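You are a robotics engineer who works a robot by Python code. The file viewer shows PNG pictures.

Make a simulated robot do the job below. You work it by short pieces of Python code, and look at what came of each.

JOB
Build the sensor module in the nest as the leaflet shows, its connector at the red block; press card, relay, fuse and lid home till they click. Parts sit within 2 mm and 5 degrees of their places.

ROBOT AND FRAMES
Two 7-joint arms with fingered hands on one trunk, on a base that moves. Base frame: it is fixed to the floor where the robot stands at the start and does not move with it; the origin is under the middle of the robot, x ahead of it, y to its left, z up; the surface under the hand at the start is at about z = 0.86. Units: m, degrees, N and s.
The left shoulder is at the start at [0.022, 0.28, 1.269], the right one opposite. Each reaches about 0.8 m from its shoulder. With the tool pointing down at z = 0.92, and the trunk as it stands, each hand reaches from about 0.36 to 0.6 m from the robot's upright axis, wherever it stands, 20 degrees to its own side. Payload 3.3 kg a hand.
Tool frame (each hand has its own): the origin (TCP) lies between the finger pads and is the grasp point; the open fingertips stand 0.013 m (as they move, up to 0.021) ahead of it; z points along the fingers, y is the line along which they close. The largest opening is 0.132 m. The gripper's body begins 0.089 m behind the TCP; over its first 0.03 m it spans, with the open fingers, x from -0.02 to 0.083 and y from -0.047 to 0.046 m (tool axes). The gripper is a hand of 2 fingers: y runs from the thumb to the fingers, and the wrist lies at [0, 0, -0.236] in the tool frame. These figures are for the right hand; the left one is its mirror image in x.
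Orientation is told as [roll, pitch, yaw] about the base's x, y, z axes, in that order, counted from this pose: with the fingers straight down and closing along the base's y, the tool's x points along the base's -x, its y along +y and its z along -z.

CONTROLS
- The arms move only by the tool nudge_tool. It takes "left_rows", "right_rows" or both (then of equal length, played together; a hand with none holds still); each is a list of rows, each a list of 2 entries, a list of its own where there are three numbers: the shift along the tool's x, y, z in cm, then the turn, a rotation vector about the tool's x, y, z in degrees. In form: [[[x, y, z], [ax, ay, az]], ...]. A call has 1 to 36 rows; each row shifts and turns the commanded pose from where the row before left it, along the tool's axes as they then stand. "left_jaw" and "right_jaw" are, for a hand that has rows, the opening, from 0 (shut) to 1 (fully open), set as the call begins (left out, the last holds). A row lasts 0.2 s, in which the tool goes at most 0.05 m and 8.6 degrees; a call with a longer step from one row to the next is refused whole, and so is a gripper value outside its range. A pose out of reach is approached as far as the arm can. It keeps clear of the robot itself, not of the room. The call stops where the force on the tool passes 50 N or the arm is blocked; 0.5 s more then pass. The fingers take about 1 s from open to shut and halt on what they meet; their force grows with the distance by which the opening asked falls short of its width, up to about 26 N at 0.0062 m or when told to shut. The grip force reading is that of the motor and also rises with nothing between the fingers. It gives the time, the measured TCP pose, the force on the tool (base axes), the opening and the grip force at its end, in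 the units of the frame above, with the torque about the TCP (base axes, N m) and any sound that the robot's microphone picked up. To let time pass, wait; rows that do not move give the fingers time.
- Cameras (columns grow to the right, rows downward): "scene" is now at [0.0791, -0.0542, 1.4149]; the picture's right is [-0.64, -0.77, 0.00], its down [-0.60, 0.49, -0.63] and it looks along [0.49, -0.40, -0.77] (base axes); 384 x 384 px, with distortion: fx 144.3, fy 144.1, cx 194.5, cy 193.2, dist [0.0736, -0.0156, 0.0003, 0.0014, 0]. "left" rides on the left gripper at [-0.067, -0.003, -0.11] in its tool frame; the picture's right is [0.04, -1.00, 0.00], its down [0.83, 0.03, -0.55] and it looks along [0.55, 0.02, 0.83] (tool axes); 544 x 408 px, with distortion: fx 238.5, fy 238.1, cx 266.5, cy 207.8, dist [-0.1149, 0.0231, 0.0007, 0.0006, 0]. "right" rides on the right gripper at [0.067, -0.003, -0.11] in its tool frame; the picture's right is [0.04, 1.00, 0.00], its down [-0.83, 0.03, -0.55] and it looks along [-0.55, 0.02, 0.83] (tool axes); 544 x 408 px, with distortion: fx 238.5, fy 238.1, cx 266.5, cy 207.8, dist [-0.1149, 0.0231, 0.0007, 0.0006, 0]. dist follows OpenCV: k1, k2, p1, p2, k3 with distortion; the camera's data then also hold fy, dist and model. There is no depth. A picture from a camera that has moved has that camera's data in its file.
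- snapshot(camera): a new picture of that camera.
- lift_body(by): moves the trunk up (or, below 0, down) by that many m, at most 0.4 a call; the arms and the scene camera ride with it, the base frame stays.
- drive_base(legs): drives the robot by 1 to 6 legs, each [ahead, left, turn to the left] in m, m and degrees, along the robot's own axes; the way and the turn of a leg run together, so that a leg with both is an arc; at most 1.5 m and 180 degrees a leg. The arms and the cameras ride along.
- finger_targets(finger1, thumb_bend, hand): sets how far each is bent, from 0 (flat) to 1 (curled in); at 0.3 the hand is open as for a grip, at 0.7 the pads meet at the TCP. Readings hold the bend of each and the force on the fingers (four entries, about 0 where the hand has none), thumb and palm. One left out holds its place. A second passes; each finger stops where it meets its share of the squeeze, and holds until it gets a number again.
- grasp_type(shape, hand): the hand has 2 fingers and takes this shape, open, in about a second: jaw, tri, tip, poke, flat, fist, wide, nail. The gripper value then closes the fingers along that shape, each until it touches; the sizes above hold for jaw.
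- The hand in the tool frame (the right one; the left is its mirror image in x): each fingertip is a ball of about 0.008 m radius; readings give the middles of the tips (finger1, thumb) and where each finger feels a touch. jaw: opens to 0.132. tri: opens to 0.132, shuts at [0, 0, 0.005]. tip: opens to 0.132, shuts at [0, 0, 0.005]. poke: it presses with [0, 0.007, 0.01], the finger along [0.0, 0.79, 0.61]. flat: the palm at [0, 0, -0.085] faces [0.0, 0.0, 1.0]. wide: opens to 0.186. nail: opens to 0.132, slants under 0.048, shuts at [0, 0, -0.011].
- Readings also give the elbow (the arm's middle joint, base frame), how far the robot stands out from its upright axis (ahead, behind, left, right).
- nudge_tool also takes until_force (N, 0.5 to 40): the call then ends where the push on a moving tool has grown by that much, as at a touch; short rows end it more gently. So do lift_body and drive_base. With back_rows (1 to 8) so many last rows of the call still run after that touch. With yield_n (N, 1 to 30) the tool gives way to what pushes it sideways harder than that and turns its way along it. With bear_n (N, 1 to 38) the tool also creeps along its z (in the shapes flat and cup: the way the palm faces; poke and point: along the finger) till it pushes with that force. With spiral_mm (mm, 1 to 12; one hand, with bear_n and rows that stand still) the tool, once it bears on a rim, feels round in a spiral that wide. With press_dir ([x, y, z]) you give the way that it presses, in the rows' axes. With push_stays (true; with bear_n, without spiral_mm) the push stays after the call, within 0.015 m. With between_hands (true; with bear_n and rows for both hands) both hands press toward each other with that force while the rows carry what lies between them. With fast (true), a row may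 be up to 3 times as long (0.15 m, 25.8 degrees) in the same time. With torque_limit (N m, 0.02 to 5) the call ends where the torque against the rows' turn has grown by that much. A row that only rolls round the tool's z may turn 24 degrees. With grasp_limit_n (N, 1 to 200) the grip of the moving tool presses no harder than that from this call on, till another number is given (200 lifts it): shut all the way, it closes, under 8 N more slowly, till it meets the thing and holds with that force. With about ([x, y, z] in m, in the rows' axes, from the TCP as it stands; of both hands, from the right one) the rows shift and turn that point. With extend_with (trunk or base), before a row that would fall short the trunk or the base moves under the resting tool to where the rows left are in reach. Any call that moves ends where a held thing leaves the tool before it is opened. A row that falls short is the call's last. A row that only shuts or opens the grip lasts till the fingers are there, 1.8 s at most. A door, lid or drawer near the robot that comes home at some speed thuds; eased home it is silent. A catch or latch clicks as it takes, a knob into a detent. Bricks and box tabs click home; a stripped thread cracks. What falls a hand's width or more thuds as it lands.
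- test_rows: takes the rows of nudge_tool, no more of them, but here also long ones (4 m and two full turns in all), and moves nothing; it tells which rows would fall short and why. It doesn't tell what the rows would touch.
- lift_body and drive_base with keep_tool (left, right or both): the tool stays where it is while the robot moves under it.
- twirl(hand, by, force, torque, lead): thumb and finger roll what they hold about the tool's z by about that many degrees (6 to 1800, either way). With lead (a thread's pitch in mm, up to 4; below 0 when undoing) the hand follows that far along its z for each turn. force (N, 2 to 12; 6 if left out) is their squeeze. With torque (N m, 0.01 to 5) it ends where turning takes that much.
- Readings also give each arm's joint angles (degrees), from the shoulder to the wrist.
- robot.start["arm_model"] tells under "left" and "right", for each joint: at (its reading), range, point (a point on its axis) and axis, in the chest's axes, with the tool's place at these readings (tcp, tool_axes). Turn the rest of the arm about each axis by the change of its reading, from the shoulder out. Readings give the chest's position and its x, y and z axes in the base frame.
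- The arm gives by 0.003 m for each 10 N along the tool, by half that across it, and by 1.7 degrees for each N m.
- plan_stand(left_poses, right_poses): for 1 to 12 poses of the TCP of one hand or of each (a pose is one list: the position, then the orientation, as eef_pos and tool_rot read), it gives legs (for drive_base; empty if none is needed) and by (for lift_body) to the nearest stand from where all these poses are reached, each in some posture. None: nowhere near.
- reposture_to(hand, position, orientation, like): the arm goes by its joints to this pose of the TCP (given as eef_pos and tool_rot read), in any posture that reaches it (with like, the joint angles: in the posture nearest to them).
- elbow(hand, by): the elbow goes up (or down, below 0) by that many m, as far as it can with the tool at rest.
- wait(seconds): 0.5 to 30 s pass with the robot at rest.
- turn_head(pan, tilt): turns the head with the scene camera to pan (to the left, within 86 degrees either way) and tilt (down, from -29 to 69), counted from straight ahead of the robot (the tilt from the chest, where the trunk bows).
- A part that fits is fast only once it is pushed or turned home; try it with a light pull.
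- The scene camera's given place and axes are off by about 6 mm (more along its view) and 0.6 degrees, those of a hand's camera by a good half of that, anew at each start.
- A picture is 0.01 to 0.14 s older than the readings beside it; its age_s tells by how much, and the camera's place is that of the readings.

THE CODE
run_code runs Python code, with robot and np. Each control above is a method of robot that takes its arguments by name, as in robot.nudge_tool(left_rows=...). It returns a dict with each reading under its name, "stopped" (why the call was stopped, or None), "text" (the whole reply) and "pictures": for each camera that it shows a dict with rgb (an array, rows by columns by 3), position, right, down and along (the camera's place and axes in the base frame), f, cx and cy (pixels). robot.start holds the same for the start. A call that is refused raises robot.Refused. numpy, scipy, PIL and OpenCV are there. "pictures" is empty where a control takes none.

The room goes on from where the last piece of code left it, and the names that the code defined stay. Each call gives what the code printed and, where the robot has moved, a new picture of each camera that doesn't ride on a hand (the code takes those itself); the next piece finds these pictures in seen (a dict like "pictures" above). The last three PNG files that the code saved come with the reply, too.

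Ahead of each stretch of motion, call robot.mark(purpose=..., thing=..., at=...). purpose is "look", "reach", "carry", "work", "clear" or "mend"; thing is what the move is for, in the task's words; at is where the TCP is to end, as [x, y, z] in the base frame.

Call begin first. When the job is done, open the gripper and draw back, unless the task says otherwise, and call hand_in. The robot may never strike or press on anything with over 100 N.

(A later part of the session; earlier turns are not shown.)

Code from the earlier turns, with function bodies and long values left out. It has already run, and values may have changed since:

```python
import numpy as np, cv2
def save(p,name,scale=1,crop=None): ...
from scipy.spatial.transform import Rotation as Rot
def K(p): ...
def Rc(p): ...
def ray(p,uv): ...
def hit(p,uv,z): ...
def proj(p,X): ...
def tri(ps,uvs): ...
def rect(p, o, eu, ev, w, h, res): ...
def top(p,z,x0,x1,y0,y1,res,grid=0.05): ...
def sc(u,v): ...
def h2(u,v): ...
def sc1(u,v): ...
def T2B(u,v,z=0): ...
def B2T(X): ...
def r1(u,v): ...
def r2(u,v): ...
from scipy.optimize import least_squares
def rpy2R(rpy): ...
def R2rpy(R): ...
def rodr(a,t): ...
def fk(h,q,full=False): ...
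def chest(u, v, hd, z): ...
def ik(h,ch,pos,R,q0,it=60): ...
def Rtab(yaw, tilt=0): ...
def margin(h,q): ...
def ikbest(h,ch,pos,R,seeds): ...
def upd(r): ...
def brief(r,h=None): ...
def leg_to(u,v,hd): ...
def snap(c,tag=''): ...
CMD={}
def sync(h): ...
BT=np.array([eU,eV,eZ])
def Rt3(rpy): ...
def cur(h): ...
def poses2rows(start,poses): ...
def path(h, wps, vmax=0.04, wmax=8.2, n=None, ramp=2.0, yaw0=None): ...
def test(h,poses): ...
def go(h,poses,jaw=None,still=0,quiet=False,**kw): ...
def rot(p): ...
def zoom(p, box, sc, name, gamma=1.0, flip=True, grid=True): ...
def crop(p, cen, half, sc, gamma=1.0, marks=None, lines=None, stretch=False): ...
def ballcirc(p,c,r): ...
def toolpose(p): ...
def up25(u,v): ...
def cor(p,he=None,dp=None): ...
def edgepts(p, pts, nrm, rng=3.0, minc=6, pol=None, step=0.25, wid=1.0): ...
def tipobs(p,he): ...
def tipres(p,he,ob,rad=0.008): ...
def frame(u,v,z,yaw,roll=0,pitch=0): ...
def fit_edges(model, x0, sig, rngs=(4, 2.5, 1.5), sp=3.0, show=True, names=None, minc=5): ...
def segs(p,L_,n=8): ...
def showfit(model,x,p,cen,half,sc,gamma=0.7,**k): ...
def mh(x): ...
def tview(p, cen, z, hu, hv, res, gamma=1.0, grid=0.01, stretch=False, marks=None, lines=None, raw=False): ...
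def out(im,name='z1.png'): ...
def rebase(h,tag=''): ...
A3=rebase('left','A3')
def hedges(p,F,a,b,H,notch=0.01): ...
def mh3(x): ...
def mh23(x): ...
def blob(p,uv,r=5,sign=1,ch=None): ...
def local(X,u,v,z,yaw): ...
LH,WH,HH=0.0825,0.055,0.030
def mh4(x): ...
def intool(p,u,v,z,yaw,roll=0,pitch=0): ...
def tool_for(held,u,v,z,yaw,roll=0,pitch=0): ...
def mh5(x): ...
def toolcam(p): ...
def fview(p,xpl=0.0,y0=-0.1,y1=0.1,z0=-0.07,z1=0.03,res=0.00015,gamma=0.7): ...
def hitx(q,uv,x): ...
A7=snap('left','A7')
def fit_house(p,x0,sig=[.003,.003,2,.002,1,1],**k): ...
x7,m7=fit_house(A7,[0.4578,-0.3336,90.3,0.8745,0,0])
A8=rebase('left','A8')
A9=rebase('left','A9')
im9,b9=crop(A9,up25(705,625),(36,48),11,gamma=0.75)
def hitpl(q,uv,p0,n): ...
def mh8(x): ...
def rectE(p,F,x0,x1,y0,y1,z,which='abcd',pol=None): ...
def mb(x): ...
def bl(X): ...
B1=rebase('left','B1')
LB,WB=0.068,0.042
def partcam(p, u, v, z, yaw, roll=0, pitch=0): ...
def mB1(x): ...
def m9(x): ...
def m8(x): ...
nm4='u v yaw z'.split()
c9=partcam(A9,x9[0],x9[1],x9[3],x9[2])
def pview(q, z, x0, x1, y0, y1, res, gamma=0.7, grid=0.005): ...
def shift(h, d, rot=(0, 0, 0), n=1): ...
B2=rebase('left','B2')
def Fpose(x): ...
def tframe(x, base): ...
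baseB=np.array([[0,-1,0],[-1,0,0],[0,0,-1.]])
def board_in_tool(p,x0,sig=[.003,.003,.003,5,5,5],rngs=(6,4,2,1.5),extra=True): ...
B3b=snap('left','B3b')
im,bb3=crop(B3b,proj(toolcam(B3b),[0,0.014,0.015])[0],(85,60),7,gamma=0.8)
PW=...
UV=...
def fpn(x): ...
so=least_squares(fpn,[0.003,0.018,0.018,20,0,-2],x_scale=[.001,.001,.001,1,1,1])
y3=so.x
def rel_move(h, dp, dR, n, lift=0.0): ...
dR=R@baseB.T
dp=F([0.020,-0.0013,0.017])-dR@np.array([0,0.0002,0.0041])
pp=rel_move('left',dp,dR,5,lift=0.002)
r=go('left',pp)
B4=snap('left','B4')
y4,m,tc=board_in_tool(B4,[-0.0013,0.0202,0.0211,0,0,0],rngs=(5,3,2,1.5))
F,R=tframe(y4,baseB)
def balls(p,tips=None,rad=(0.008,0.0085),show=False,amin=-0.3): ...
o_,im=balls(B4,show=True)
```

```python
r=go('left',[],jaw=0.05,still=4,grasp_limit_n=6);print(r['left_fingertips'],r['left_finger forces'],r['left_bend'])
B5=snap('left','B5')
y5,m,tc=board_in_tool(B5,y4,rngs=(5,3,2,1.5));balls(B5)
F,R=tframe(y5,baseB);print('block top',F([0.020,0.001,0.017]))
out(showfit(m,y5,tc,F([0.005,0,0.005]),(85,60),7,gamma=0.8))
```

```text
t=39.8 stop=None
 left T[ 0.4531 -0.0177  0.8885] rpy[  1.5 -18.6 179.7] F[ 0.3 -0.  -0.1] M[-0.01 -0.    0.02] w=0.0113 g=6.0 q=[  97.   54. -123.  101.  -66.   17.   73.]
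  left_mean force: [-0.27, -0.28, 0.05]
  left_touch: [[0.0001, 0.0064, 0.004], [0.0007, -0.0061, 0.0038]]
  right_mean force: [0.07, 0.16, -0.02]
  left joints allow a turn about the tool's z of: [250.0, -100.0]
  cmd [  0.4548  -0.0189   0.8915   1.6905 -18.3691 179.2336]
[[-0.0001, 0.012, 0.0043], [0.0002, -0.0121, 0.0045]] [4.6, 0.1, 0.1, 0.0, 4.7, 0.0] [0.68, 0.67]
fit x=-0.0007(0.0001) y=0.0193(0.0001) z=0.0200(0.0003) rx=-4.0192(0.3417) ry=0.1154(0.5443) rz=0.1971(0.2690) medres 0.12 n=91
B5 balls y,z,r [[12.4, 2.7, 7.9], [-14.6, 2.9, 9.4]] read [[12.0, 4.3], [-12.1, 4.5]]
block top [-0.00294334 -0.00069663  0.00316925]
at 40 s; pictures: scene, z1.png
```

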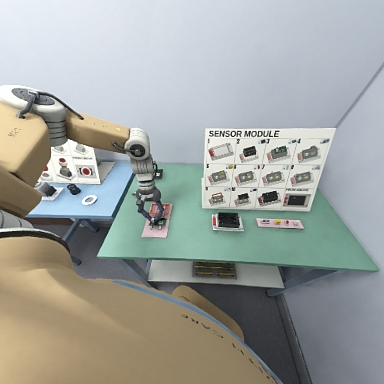

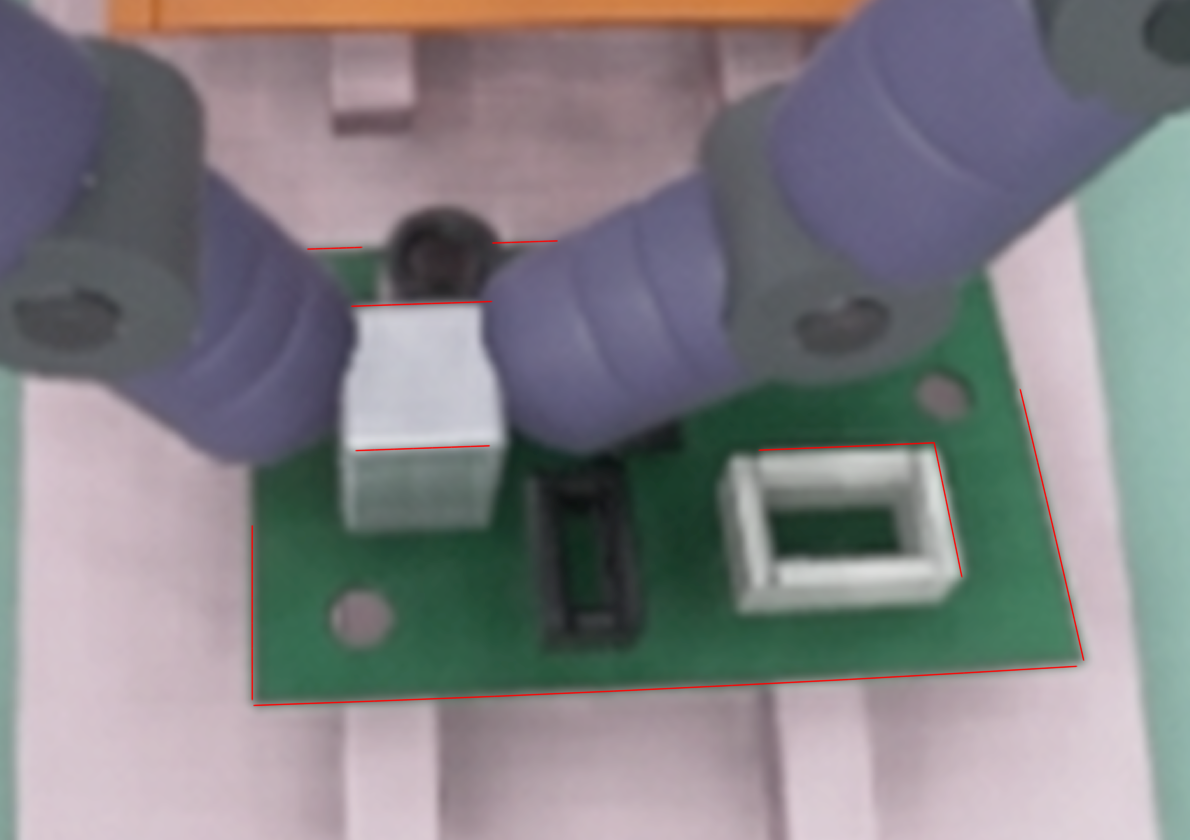

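```python
def fuse(h,p,w=0.4):
    t,R=toolpose(p);old=cur(h);p0,Rr0=CMD[h]
    pos=w*p0+(1-w)/2*(t+p['tcp']);Rm=Rot.from_matrix([Rr0,R,p['R']]).mean(weights=[w+1e-9,(1-w)/2,(1-w)/2]).as_matrix()
    CMD[h]=[pos,Rm];d=cur(h)-old;d[3:]=(d[3:]+180)%360-180
    print('  act',cur(h).round(4).tolist(),'diff',(d*[1000,1000,1000,1,1,1]).round(1).tolist())
fuse('left',B5,0.0)
c=cur('left')
robot.mark(purpose='carry',thing='board',at=T2B(0.457,-0.315,0.90).round(3).tolist())
pp=path('left',[[c[0],c[1],c[2]+0.012,1,-16,c[5]],[c[0],c[1]-0.01,c[2]+0.04,0,-4,180]],vmax=0.008,wmax=4,yaw0=180)
r=go('left',pp);print(r['left_fingertips'],r['left_finger forces'])
B6=snap('left','B6');fuse('left',B6)
y6,m,tc=board_in_tool(B6,y5,rngs=(6,3,2,1.5))
F,R=tframe(y6,baseB);print('block top',F([0.020,0.001,0.017]))
out(showfit(m,y6,tc,F([0.005,0,0.005]),(85,60),7,gamma=0.8));save(rot(B6),'l.png',2)
```

```text
act [0.4533, -0.0179, 0.8888, 1.5163, -18.5079, 179.6832] diff [-1.5, 1.0, -2.6, -0.2, -0.1, 0.4]
t=41.7 stop=None
 left T[ 0.4526 -0.0281  0.9296] rpy[  0.1  -3.9 179.6] F[-0.3  1.2  0.5] M[ 0.03 -0.    0.05] w=0.0113 g=5.9 q=[ 105.   57. -119.  122.  -71.    2.   90.]
  left_touch: [[-0.0004, 0.0059, 0.0041], [-0.0005, -0.0059, 0.0046]]
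  left joints allow a turn about the tool's z of: [260.0, -80.0]
  cmd [  0.4533  -0.0279   0.9288   0.      -4.     180.    ]
[[-0.0001, 0.012, 0.0043], [0.0002, -0.0121, 0.0045]] [4.6, 0.0, 0.0, 0.0, 4.7, 0.0]
  act [0.4533, -0.0278, 0.9294, 0.0541, -3.9116, 179.8052] diff [0.0, 0.1, 0.5, 0.1, 0.1, -0.2]
fit x=-0.0008(0.0001) y=0.0194(0.0001) z=0.0201(0.0003) rx=-3.4250(0.3495) ry=0.1369(0.5243) rz=0.0196(0.2590) medres 0.11 n=91
block top [-0.00285112 -0.00068535  0.0032459 ]
at 42 s; pictures: scene, z1.png, l.png
```

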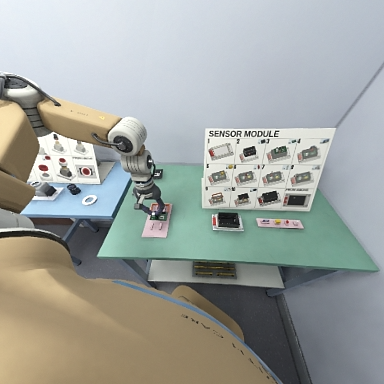

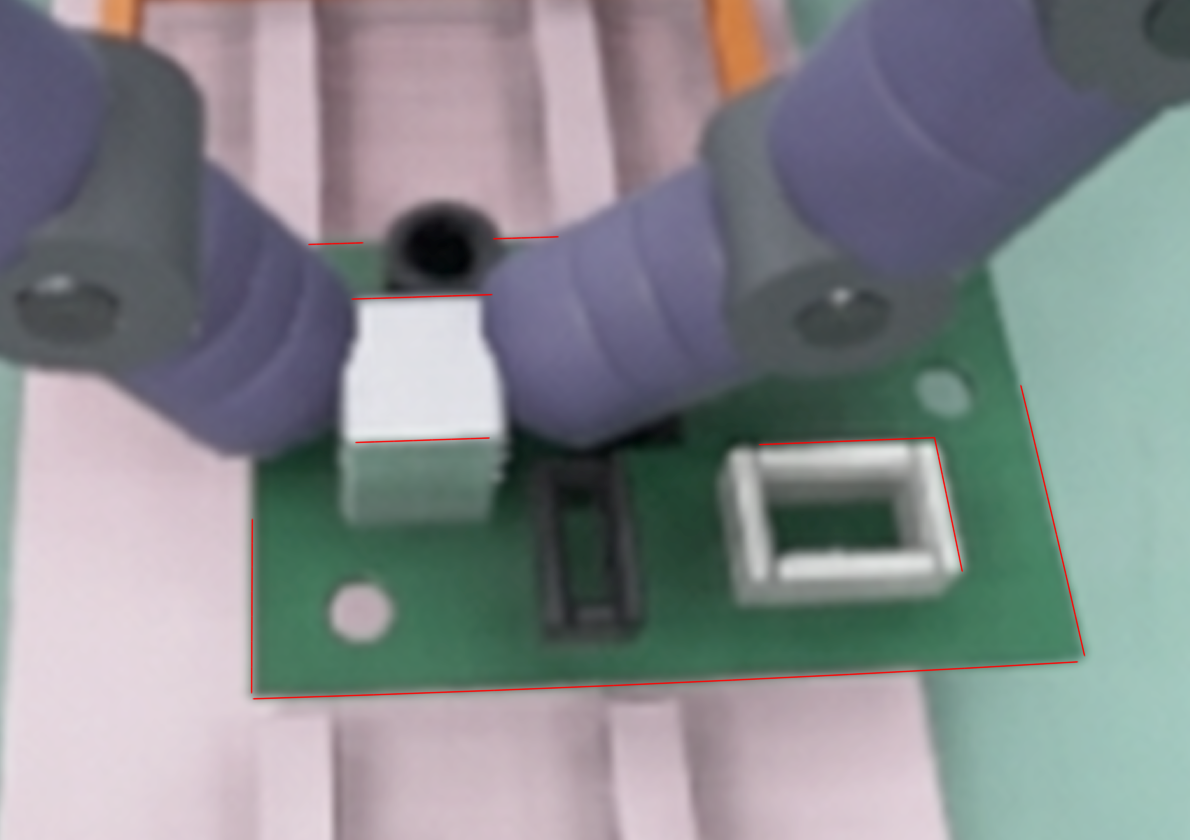

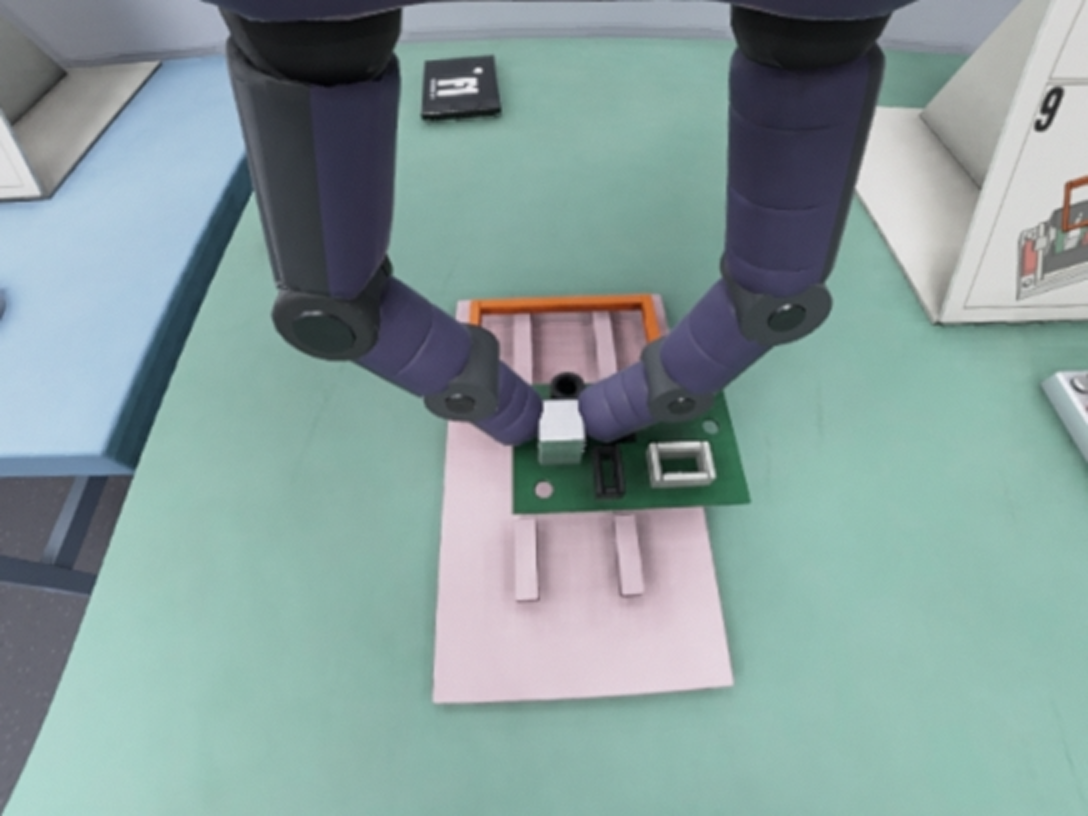

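```python
HU,HV,HYAW,HRIM=0.4573,-0.3332,90.1,0.9050
F,R=tframe(y6,baseB);heldB=(y6[:3].copy(),R)
w=tool_for(heldB,HU,HV-0.0025,HRIM+0.012,HYAW);w[5]%=360;print(w)
w0=w.copy();w0[1]+=0.08;w0[2]+=0.012
pp=path('left',[w0,w],vmax=0.033,yaw0=180);test('left',pp)
r=go('left',pp,still=1);print(r['left_fingertips'],r['left_finger forces'])
B7=snap('left','B7');fuse('left',B7)
save(rot(B7),'l.png',2.5)
im,bb7=crop(B7,proj(toolcam(B7),[0,0.018,0.03])[0],(85,70),8,gamma=0.55);out(im)
```

```text
[  0.45930592  -0.31639055   0.93706814  -0.13570367  -3.4250317  180.08031866]
11 every row is in reach
left fingertips at the last pose, as now bent (base frame): [[0.354, -0.439, 0.933], [0.361, -0.416, 0.933]]
t=45.1 stop=None
 left T[ 0.4591 -0.3173  0.9373] rpy[   0.1   -3.4 -179.8] F[-1.1  0.6 -0.2] M[ 0.01 -0.01  0.01] w=0.0113 g=5.9 q=[  98.   -1. -115.   65.  -70.   20.   96.]
  left_touch: [[-0.0008, 0.0055, 0.0044], [0.0005, -0.0058, 0.0034]]
  left joints allow a turn about the tool's z of: [290.0, -80.0]
  cmd [   0.4593   -0.3164    0.9371   -0.1357   -3.425  -179.9197]
[[-0.0001, 0.012, 0.0043], [0.0002, -0.0121, 0.0045]] [4.8, 0.0, 0.1, 0.0, 4.7, 0.0]
  act [0.4594, -0.3167, 0.9373, -0.0635, -3.4035, -179.8569] diff [0.1, -0.4, 0.2, 0.1, 0.0, 0.1]
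at 45 s; pictures: scene, l.png, z1.png
```

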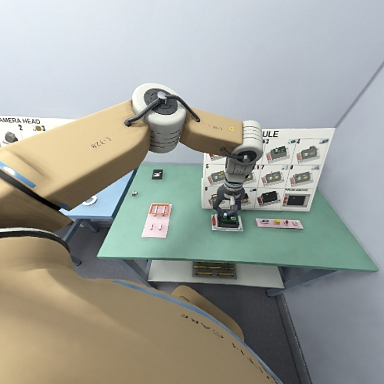

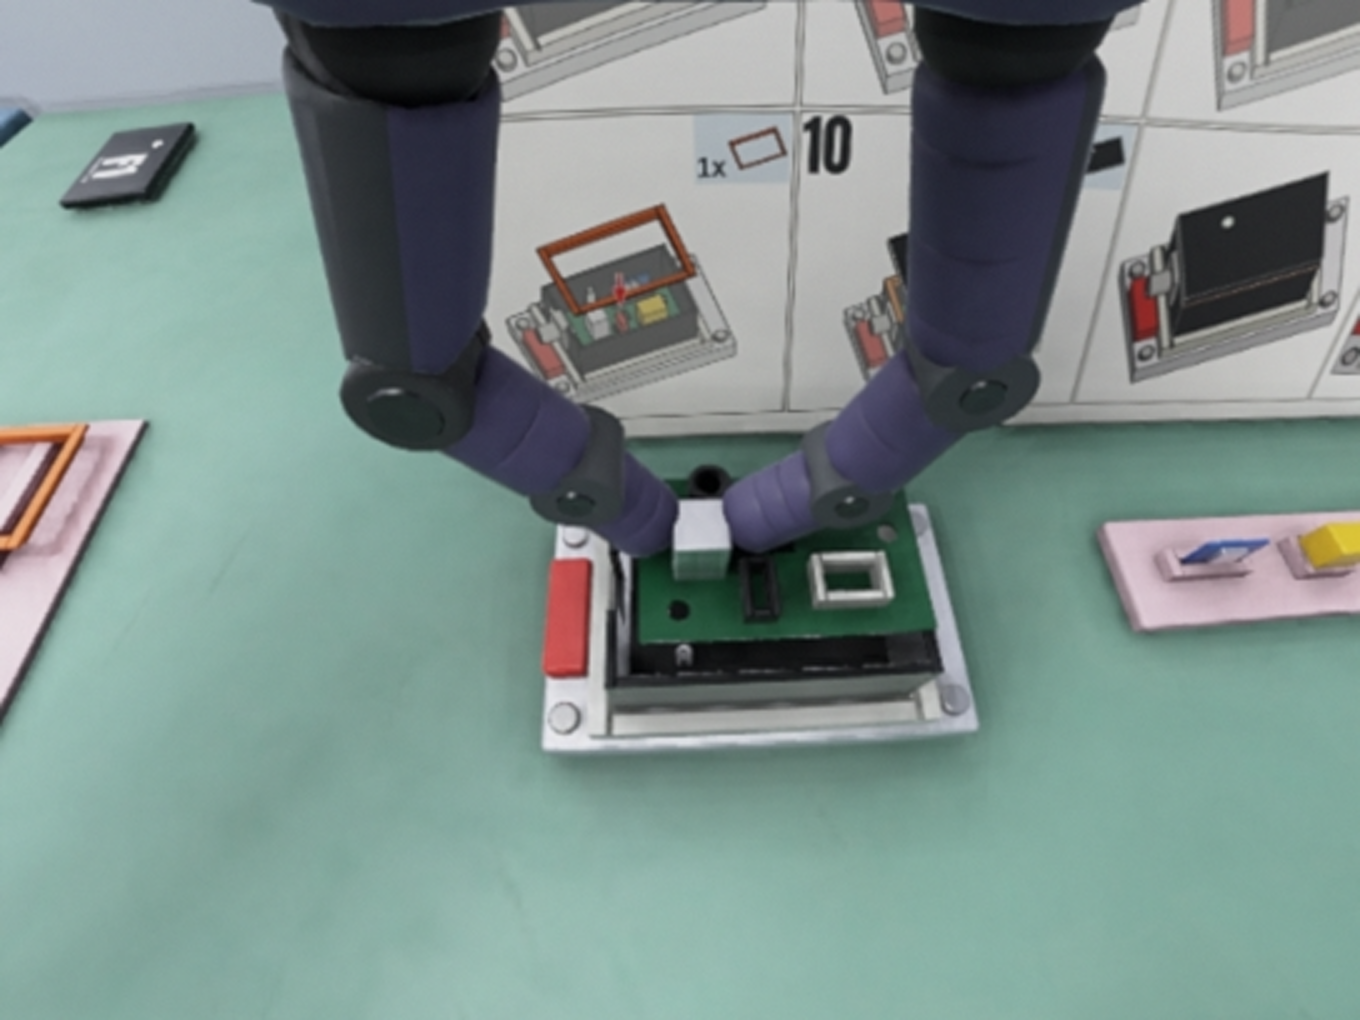

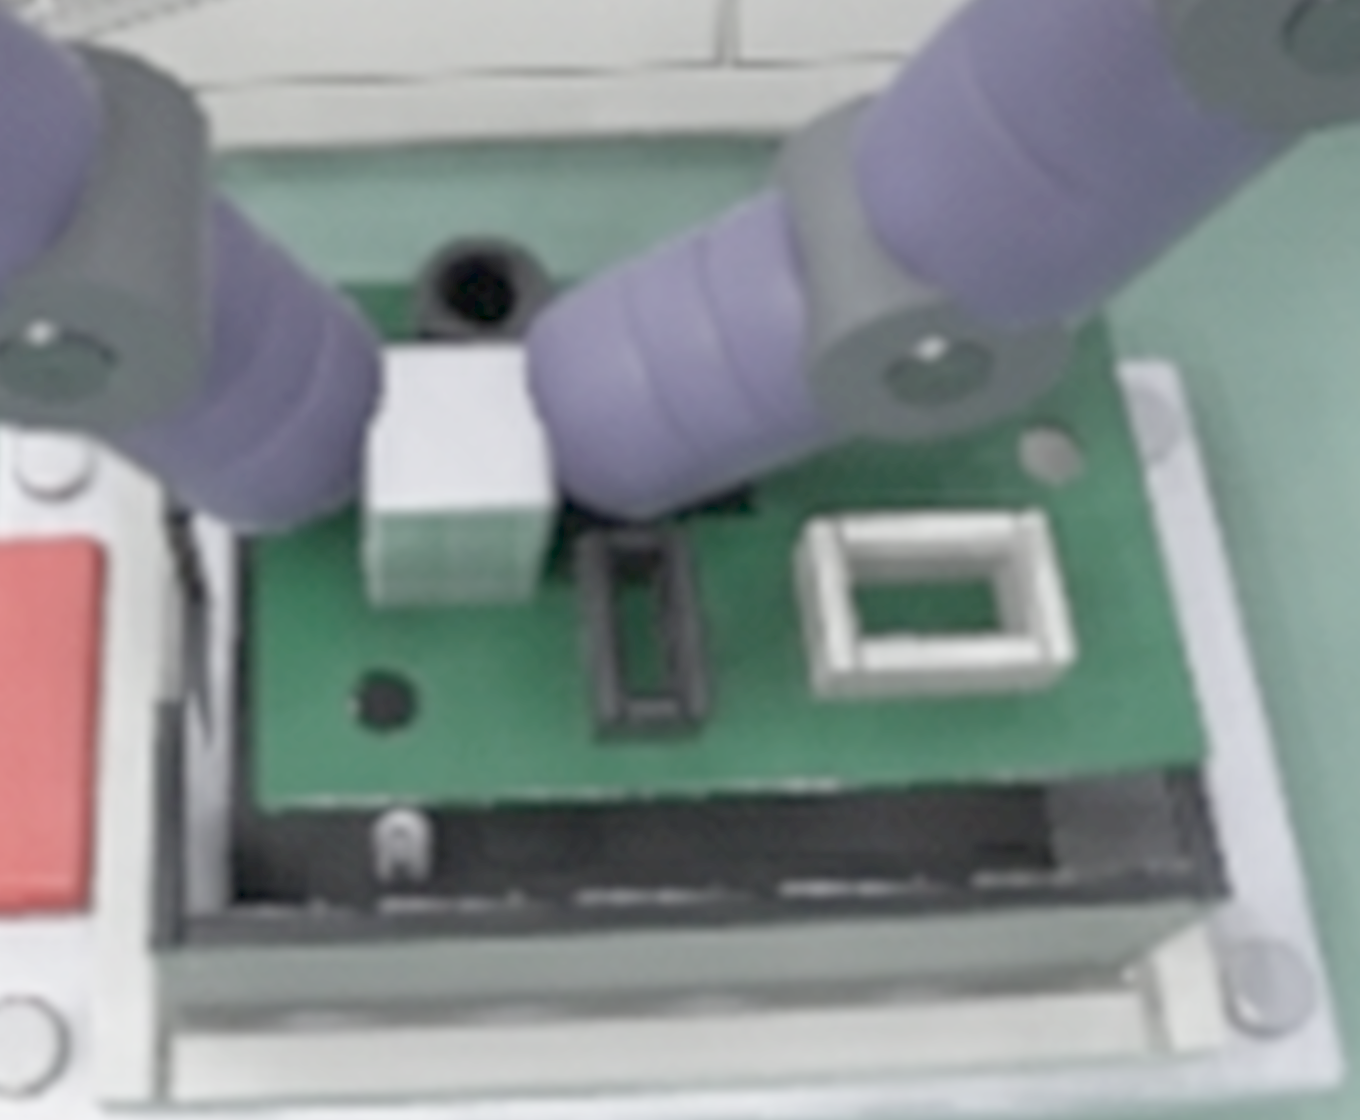

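```python
y7,m,tc=board_in_tool(B7,y6,rngs=(3,2,1.5))
def mr(x):
    u,v,yaw,z=x;F=frame(u,v,z,yaw);a,b=LH/2,WH/2
    return [(B7,F([a,b,0]),F([-a,b,0])),(B7,F([a,b,0]),F([a,0.009,0])),(B7,F([-a,b,0]),F([-a,0.017,0])),(B7,F([-a,b,0]),F([-a,b,-0.018])),(B7,F([a,b,0]),F([a,b,-0.018]))]
xr=fit_edges(mr,[HU,HV,HYAW,HRIM],[.003,.003,1,.002],names=nm4)
cH=partcam(B7,xr[0],xr[1],xr[3],xr[2])
# the near pin from A7 and B7, in the housing's frame (origin on the rim)
cH7=partcam(A7,x7[0],x7[1],x7[3]+HH,x7[2],x7[4],x7[5]);cH7=partcam(A7,x7[0],x7[1],x7[3]+HH,x7[2])
X,e=tri([cH,cH7],[bb7(402,838),blob(A7,(543-557/2,407-505/2),4)]);print('near pin',X*1000,e)
for d in (0.017,0.019,0.021): print(d,hit(cH,[bb7(402,838)],-d)[0]*1000,hit(cH7,[blob(A7,(543-557/2,407-505/2),4),blob(A7,(543-497/2,407-355/2),4)],-d)*1000)
t,Rt_=toolpose(B7);F,R=tframe(y7,baseB)
def toH(Xt,t=t,Rt_=Rt_,xr=xr): return local(t+Rt_@Xt,xr[0],xr[1],xr[3],xr[2])
tc=toolcam(B7);nb=R[:,2]
hs=hitpl(tc,[blob(B7,bb7(385,702),6,-1),blob(B7,bb7(1052,453),6,1,[1,-0.3,1])],F([0,0,-0.0008]),nb)
print('holes in board',[((h_-y7[:3])@R*1000).round(1) for h_ in hs])
print('holes in housing',[(toH(h_)*1000).round(1) for h_ in hs])
print('corners',[(toH(F(c_))*1000).round(1) for c_ in ([0.034,0.021,0],[-0.034,0.021,0],[0.034,-0.021,0],[-0.034,-0.021,0])])
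print('tips',[(toH(np.array(c_))*1000).round(1) for c_ in B7['tips']])
out(showfit(mr,xr,B7,T2B(0.44,-0.333,0.9),(85,45),8,gamma=0.55))
```

```text
fit x=-0.0015(0.0001) y=0.0189(0.0001) z=0.0191(0.0003) rx=-3.4975(0.4722) ry=-1.0248(0.5191) rz=0.3309(0.2709) medres 0.11 n=89
fit u=0.4572(0.0001) v=-0.3336(0.0001) yaw=90.3390(0.1314) z=0.9042(0.0003) medres 0.07 n=58
near pin [ 22.0008003   13.89301302 -19.71758237] [np.float64(0.0001611123521849907), np.float64(0.00016111235218499266)]
0.017 [ 22.08994346  14.78746315 -17.        ] [[ 22.93859939  13.70387692 -17.        ]
 [-28.03962319  -3.74460894 -17.        ]]
0.019 [ 22.09568632  14.22748091 -19.        ] [[ 22.16723866  13.75249203 -19.        ]
 [-29.65800305  -3.98590588 -19.        ]]
0.021 [ 22.10142918  13.66749867 -21.        ] [[ 21.39587792  13.80110713 -21.        ]
 [-31.27638292  -4.22720283 -21.        ]]
holes in board [array([24.8, 13.6, -0.8]), array([-26.9,  -4.2,  -0.8])]
holes in housing [array([22.8, 13.5, 14. ]), array([-28.9,  -4.5,  13. ])]
corners [array([31.9, 20.9, 15. ]), array([-36. ,  20.8,  13.6]), array([ 32. , -21.1,  15.1]), array([-36. , -21.2,  13.7])]
tips [array([ 4.9, -2.4, 29. ]), array([29. , -2.8, 28.9])]
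at 45 s; pictures: z1.png
```

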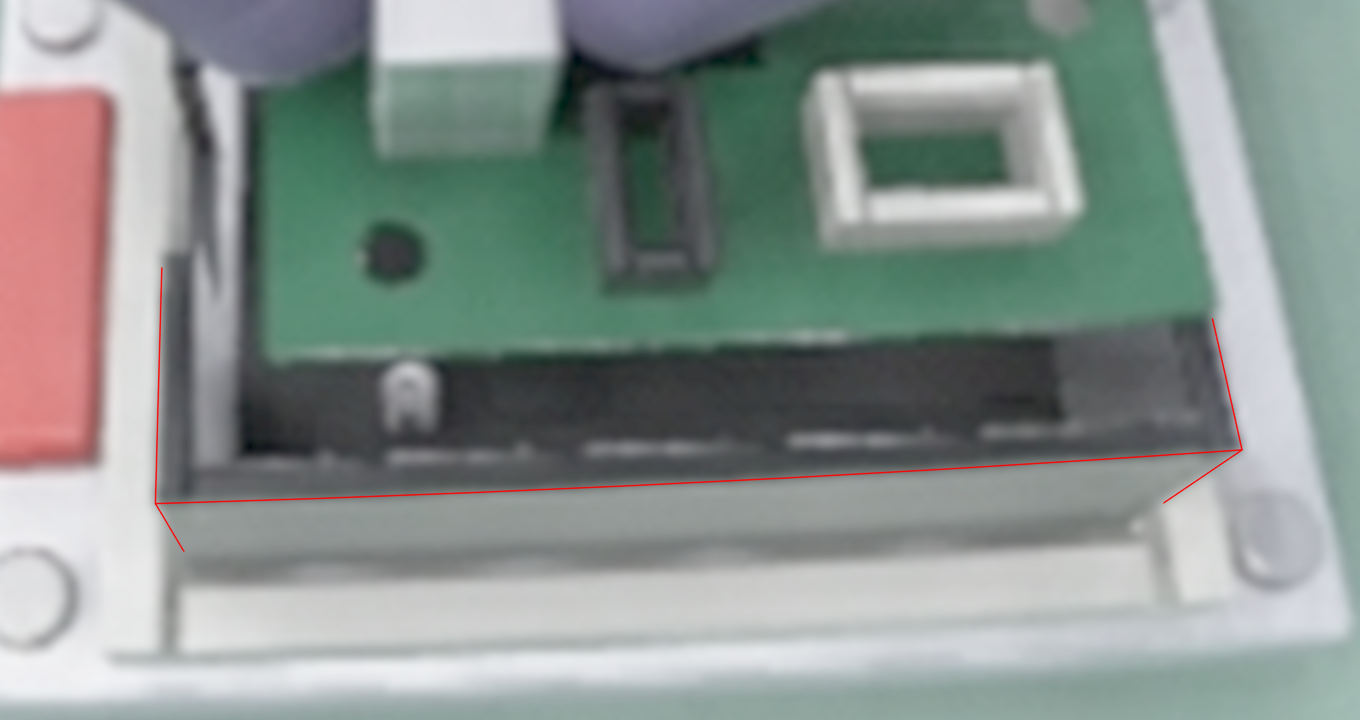

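```python
def hmove(h,dx,dy,dz,n,rx=0,ry=0,rz=0,about=None,first=None,yaw=None):
    # step in the housing's axes; side shift and turn done within the first rows
    p,R=CMD[h];Rh=BT.T@rodr([0,0,1],np.radians(HYAW if yaw is None else yaw));o=[];first=first or n
    c=p if about is None else p+R@np.array(about)
    for i in range(1,n+1):
        a=min(1,i/first);dR=Rot.from_rotvec(Rh@np.radians([rx,ry,rz])*a).as_matrix()
        o.append((c+dR@(p-c)+Rh@np.array([dx*a,dy*a,dz*i/n]),dR@R))
    return o
r=go('left',hmove('left',-0.00095,0.00045,-0.025,5,first=2),still=1)
B8=snap('left','B8');fuse('left',B8)
def board_vs_house(p,y0,x0):
    tc=toolcam(p)
    def m(x):
        F,_=tframe(x,baseB);a,b=LB/2,WB/2
        E=[(tc,F([a,0.012,0]),F([a,0.006,0])),(tc,F([-a,0.012,0]),F([-a,-0.004,0]))]
        E+=[(tc,F([0.015,-0.0052,0.017]),F([0.024,-0.0052,0.017])),(tc,F([0.015,0.0072,0.017]),F([0.025,0.0072,0.017])),(tc,F([0.015,0.0072,0.0]),F([0.025,0.0072,0.0]))]
        E+=[(tc,F([-0.0228,0.0036,0.0062]),F([-0.008,0.0036,0.0062])),(tc,F([-0.0228,0.0036,0.0062]),F([-0.0228,0.0154,0.0062]))]
        return E
    y=fit_edges(m,y0,[.001,.001,.0004,3,.5,2],rngs=(3,2,1.5),names='x y z rx ry rz'.split())
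    def mr(x):
        u,v,yaw,z=x;F=frame(u,v,z,yaw);a,b=LH/2,WH/2
        return [(p,F([a,b,0]),F([-a,b,0])),(p,F([a,b,0]),F([a,0.009,0])),(p,F([-a,b,0]),F([-a,-0.0,0])),(p,F([-a,b,0]),F([-a,b,-0.018])),(p,F([a,b,0]),F([a,b,-0.018]))]
    x=fit_edges(mr,x0,[.003,.003,1,.002],names=nm4)
    t,Rt_=toolpose(p);F,R=tframe(y,baseB);tH=lambda Xt:local(t+Rt_@np.array(Xt),x[0],x[1],x[3],x[2])*1000
    print('holes in housing',tH(F([0.0248,0.0136,-0.0016])).round(1),tH(F([-0.0269,-0.0042,-0.0016])).round(1),'tips',[tH(c_).round(1) for c_ in p['tips']])
    im,bk=crop(p,proj(tc,[0,0.018,0.02])[0],(95,75),7,gamma=0.55,lines=segs(tc,[(e[1],e[2]) for e in m(y)])+segs(p,[(e[1],e[2]) for e in mr(x)]));out(im)
    return y,x
y8,xr=board_vs_house(B8,y7,xr)
```

```text
t=46.7 stop=None
 left T[ 0.4586 -0.3178  0.9114] rpy[  -0.2   -3.4 -179.9] F[ 0.7  0.3 -0.4] M[-0.02  0.    0.  ] w=0.0112 g=5.6 q=[  95.   -2. -116.   62.  -68.   19.   95.]
  left_touch: [[0.0001, 0.0054, 0.0031], [0.0, -0.0063, 0.0042]]
  left joints allow a turn about the tool's z of: [290.0, -90.0]
  cmd [   0.459    -0.3177    0.9123   -0.0635   -3.4035 -179.8569]
  act [0.4587, -0.3175, 0.9117, -0.1273, -3.4127, -179.846] diff [-0.2, 0.2, -0.6, -0.1, -0.0, 0.0]
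fit x=-0.0012(0.0002) y=0.0191(0.0002) z=0.0190(0.0004) rx=-4.7974(0.7274) ry=-0.9137(0.6521) rz=-0.4837(0.3999) medres 0.14 n=40
fit u=0.4560(0.0001) v=-0.3327(0.0001) yaw=90.4076(0.1117) z=0.9037(0.0002) medres 0.07 n=73
holes in housing [ 21.6  13.  -12.8] [-30.3  -4.2 -13.3] tips [array([ 3.6, -2.3,  3.3]), array([27.7, -2.7,  3.1])]
at 47 s; pictures: scene, z1.png
```

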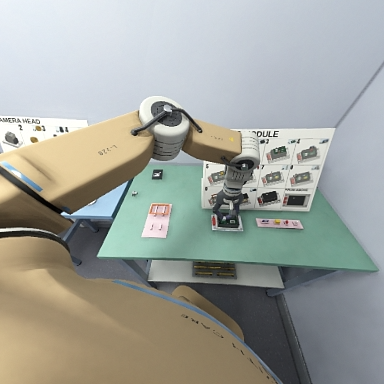

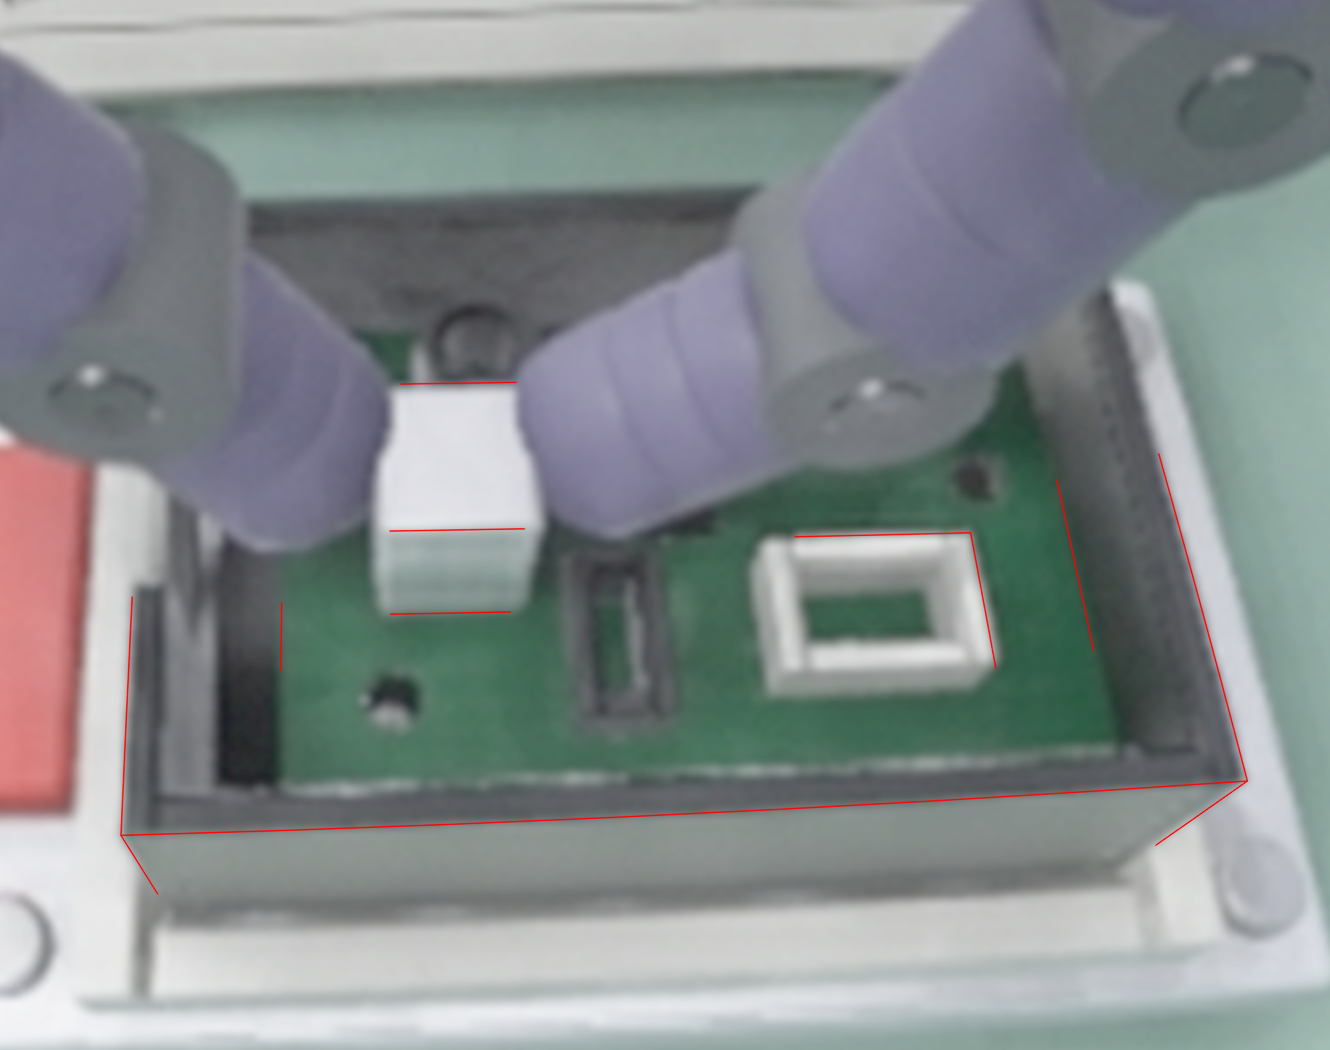

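```python
r=go('left',hmove('left',0.00035,0.00055,-0.0085,5,first=2),until_force=2.5);print(r['left_finger forces'])
B9=snap('left','B9');fuse('left',B9)
y9,xr=board_vs_house(B9,y8,xr)
```

```text
t=48.0 stop=None
 left T[ 0.4584 -0.3182  0.9043] rpy[  -0.1   -3.4 -179.8] F[ 0.3 -0.   1.1] M[ 0.01 -0.01 -0.06] w=0.0098 g=6.0 q=[  94.   -2. -117.   62.  -67.   18.   95.]
  left_touch: [[-0.0001, 0.0071, 0.0053], [0.0012, -0.0092, 0.0029]]
  left joints allow a turn about the tool's z of: [290.0, -90.0]
  cmd [   0.4582   -0.3172    0.9032   -0.1273   -3.4127 -179.846 ]
[4.3, 0.1, 0.0, 0.0, 6.5, 0.0]
  act [0.4585, -0.3175, 0.9036, -0.0988, -3.4111, -179.8261] diff [0.3, -0.4, 0.4, 0.0, 0.0, 0.0]
fit x=-0.0015(0.0003) y=0.0191(0.0002) z=0.0200(0.0006) rx=-4.6940(0.8084) ry=-3.4538(1.2585) rz=-0.8954(0.6790) medres 0.12 n=37
fit u=0.4567(0.0001) v=-0.3334(0.0001) yaw=90.3235(0.1067) z=0.9036(0.0002) medres 0.08 n=73
holes in housing [ 22.   13.4 -20.4] [-30.   -3.3 -23.1] tips [array([ 4.1, -2. , -5.2]), array([28.1, -2.3, -4.6])]
at 48 s; pictures: scene, z1.png
```

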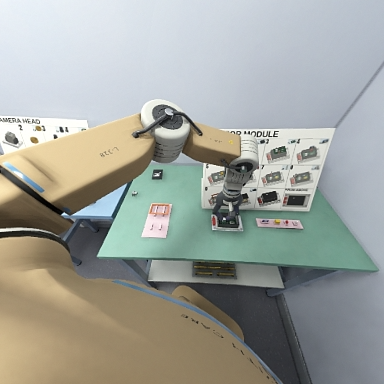

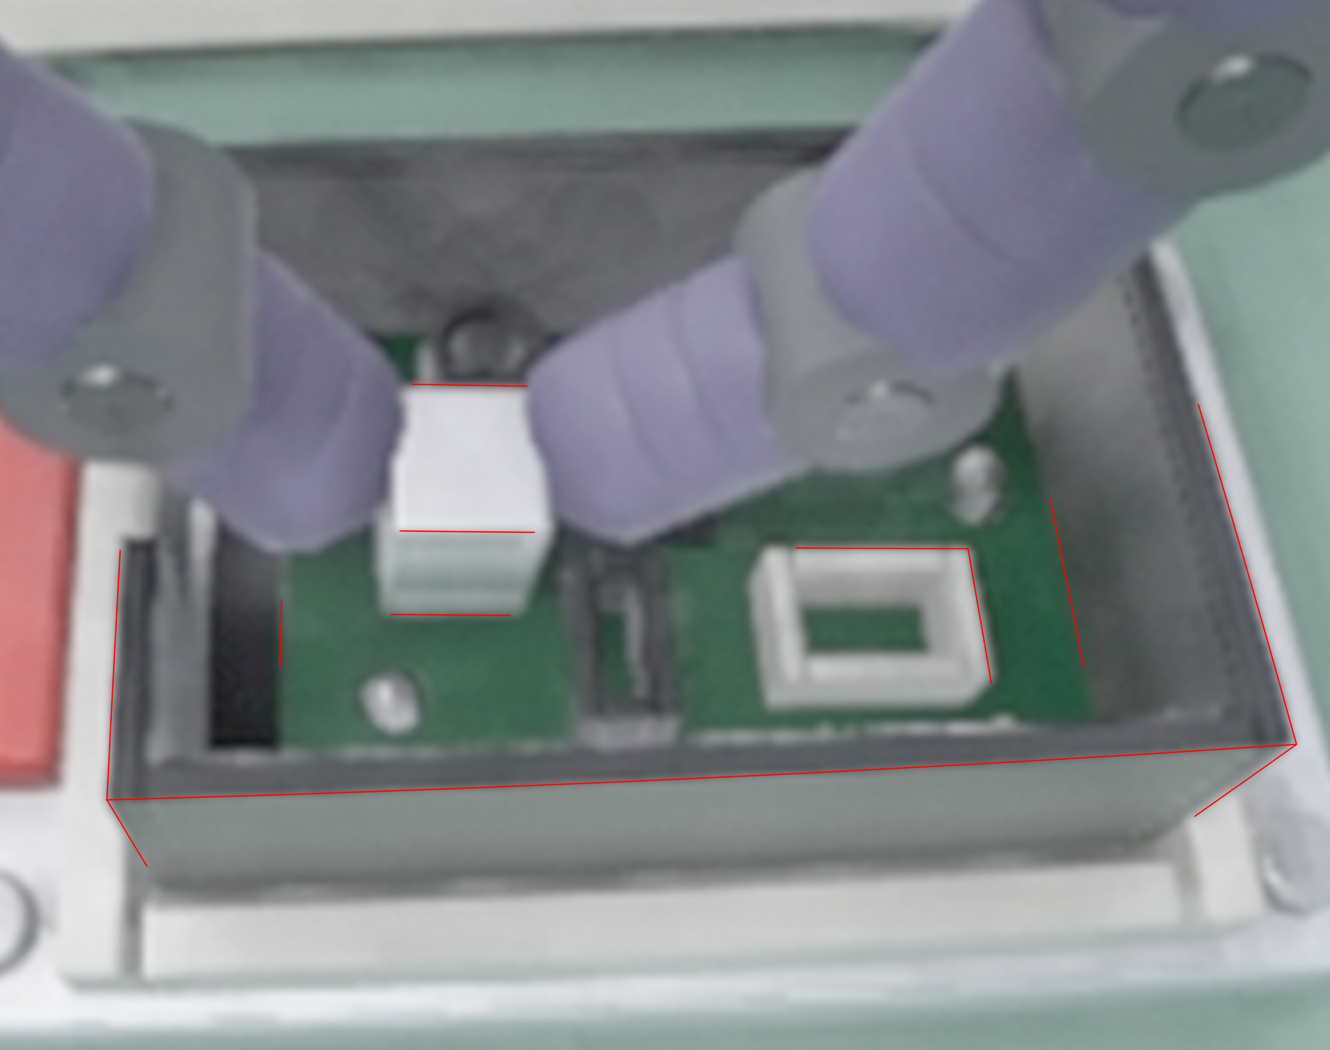

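```python
robot.mark(purpose='clear',thing='board',at=(CMD['left'][0]+[0,0,0.035]).round(3).tolist())
p0,Rr0=CMD['left'];Rh=BT.T@rodr([0,0,1],np.radians(HYAW))
pp=[(p0+Rh@np.array(d),Rr0) for d in ([-0.0007,0,0.0015],[-0.001,0,0.004],[-0.001,0,0.010],[-0.001,0,0.020],[-0.001,0,0.03])]
r=go('left',pp,jaw=0.115);print(r['left_fingertips'],r['left_finger forces'])
B10=snap('left','B10');fuse('left',B10)
im,bb10=crop(B10,proj(cor(B10),T2B(HU,HV,0.895))[0],(80,62),8,gamma=0.55);out(im)
```

```text
t=49.4 stop=None
 left T[ 0.4583 -0.3174  0.9337] rpy[   0.    -3.4 -179.8] F[-0.   0.5  0.6] M[ 0.01 -0.01 -0.02] w=0.0157 g=0.1 q=[  97.   -1. -114.   64.  -70.   20.   95.]
  left joints allow a turn about the tool's z of: [290.0, -80.0]
  cmd [   0.4585   -0.3185    0.9336   -0.0988   -3.4111 -179.8261]
[[-0.001, 0.0153, 0.0049], [0.0006, -0.0174, 0.004]] [0.1, 0.0, 0.0, 0.0, 0.0, 0.0]
  act [0.4585, -0.3177, 0.9338, -0.0465, -3.4062, -179.8113] diff [0.0, 0.9, 0.2, 0.1, 0.0, 0.0]
at 49 s; pictures: scene, z1.png
```

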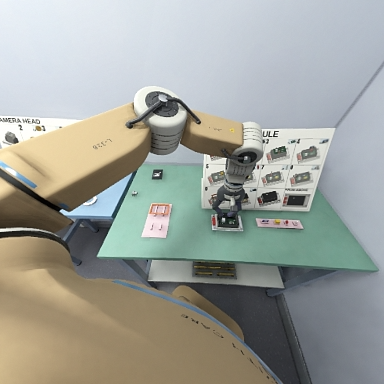

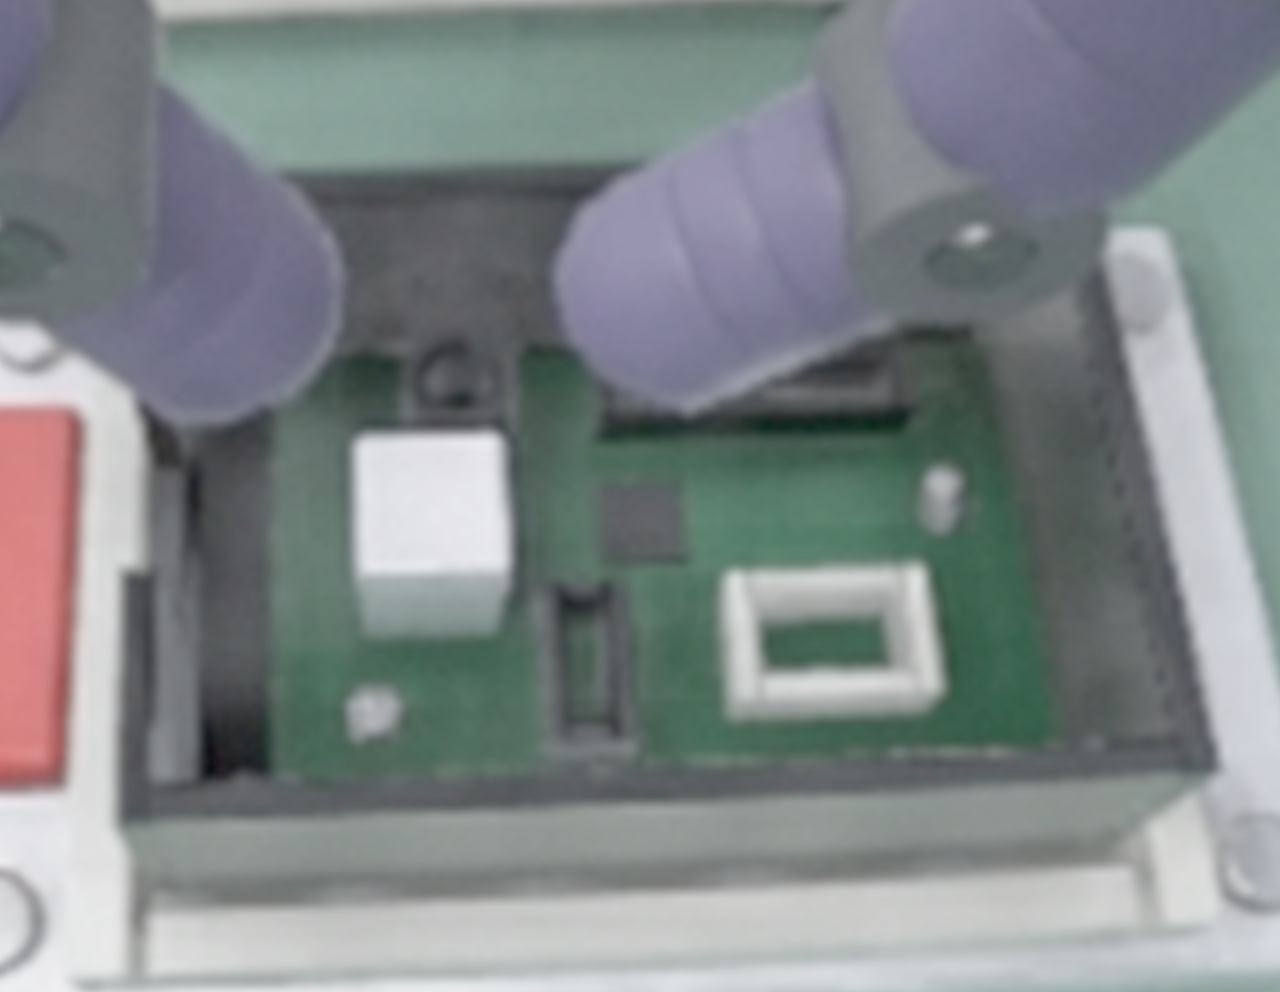

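```python
def mr10(x):
    p=B10;u,v,yaw,z=x;F=frame(u,v,z,yaw);a,b=LH/2,WH/2
    return [(p,F([a,b,0]),F([-a,b,0])),(p,F([a,b,0]),F([a,0.009,0])),(p,F([-a,b,0]),F([-a,-0.012,0])),(p,F([-a,b,0]),F([-a,b,-0.018])),(p,F([a,b,0]),F([a,b,-0.018])),(p,F([0.028,-b,0]),F([0.005,-b,0]))]
x10=fit_edges(mr10,xr,[.003,.003,1,.002],names=nm4)
cH=partcam(B10,x10[0],x10[1],x10[3],x10[2])
I3=np.eye(3)
def mbh(x):
    F,_=tframe(x,I3);a,b=LB/2,WB/2;tc=cH
    E=[(tc,F([a,0.018,0]),F([a,-0.012,0])),(tc,F([-a,0.018,0]),F([-a,-0.018,0]))]
    E+=rectE(tc,F,0.0139,0.0261,-0.0052,0.0072,0.017,'abcd')+[(tc,F([0.015,0.0072,0.0]),F([0.025,0.0072,0.0]))]
    E+=rectE(tc,F,-0.0228,-0.0056,0.0036,0.0154,0.0062,'ad')+rectE(tc,F,-0.0228,-0.0056,0.0036,0.0154,0.0,'c')
    return E
for sg in ([.002,.002,.003,3,3,1],[.002,.002,.003,.01,.01,1]):
    yb=fit_edges(mbh,[-0.003,0,-0.023,0,0,0],sg,rngs=(4,2,1.5),names='x y z rx ry rz'.split())
out(showfit(mbh,yb,cH,[0,0,-0.012],(80,62),8,gamma=0.55))
for d in (0.022,0.024): print(d,'far pin base',hit(cH,[bb10(938,517)],-d)[0]*1000,'chip',hit(cH,[bb10(643,521)],-d+0.001)[0]*1000)
print('chip in board',hit(c9,[b9(336,497)],0.001)*1000)
print('far wall/board edge',hitpl(cH,[bb10(560,347),bb10(950,337)],np.array([0,-0.021,0]),np.array([0,1.,0]))*1000)
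out(pview(cH,yb[2]+0.006,-0.042,0.042,-0.028,0.028,0.00007,gamma=0.55),'z2.png')
```

```text
fit u=0.4565(0.0001) v=-0.3322(0.0001) yaw=90.2578(0.1307) z=0.9046(0.0002) medres 0.11 n=84
fit x=-0.0030(0.0001) y=-0.0001(0.0002) z=-0.0219(0.0004) rx=-1.8977(0.8259) ry=-0.0488(0.3900) rz=-0.6715(0.3033) medres 0.21 n=71
fit x=-0.0030(0.0001) y=0.0003(0.0002) z=-0.0221(0.0004) rx=-0.0008(0.0200) ry=0.0003(0.0200) rz=-0.6218(0.3684) medres 0.25 n=71
0.022 far pin base [-29.57302595  -2.32456704 -22.        ] chip [ -2.36577679  -2.73242917 -21.        ]
0.024 far pin base [-30.19061424  -3.09641212 -24.        ] chip [ -2.64840872  -3.51415895 -23.        ]
chip in board [[ 0.9948356  -3.07713247  1.        ]]
far wall/board edge [[  3.74684583 -21.         -21.91707338]
 [-34.09682759 -21.         -22.70593356]]
at 49 s; pictures: z1.png, z2.png
```

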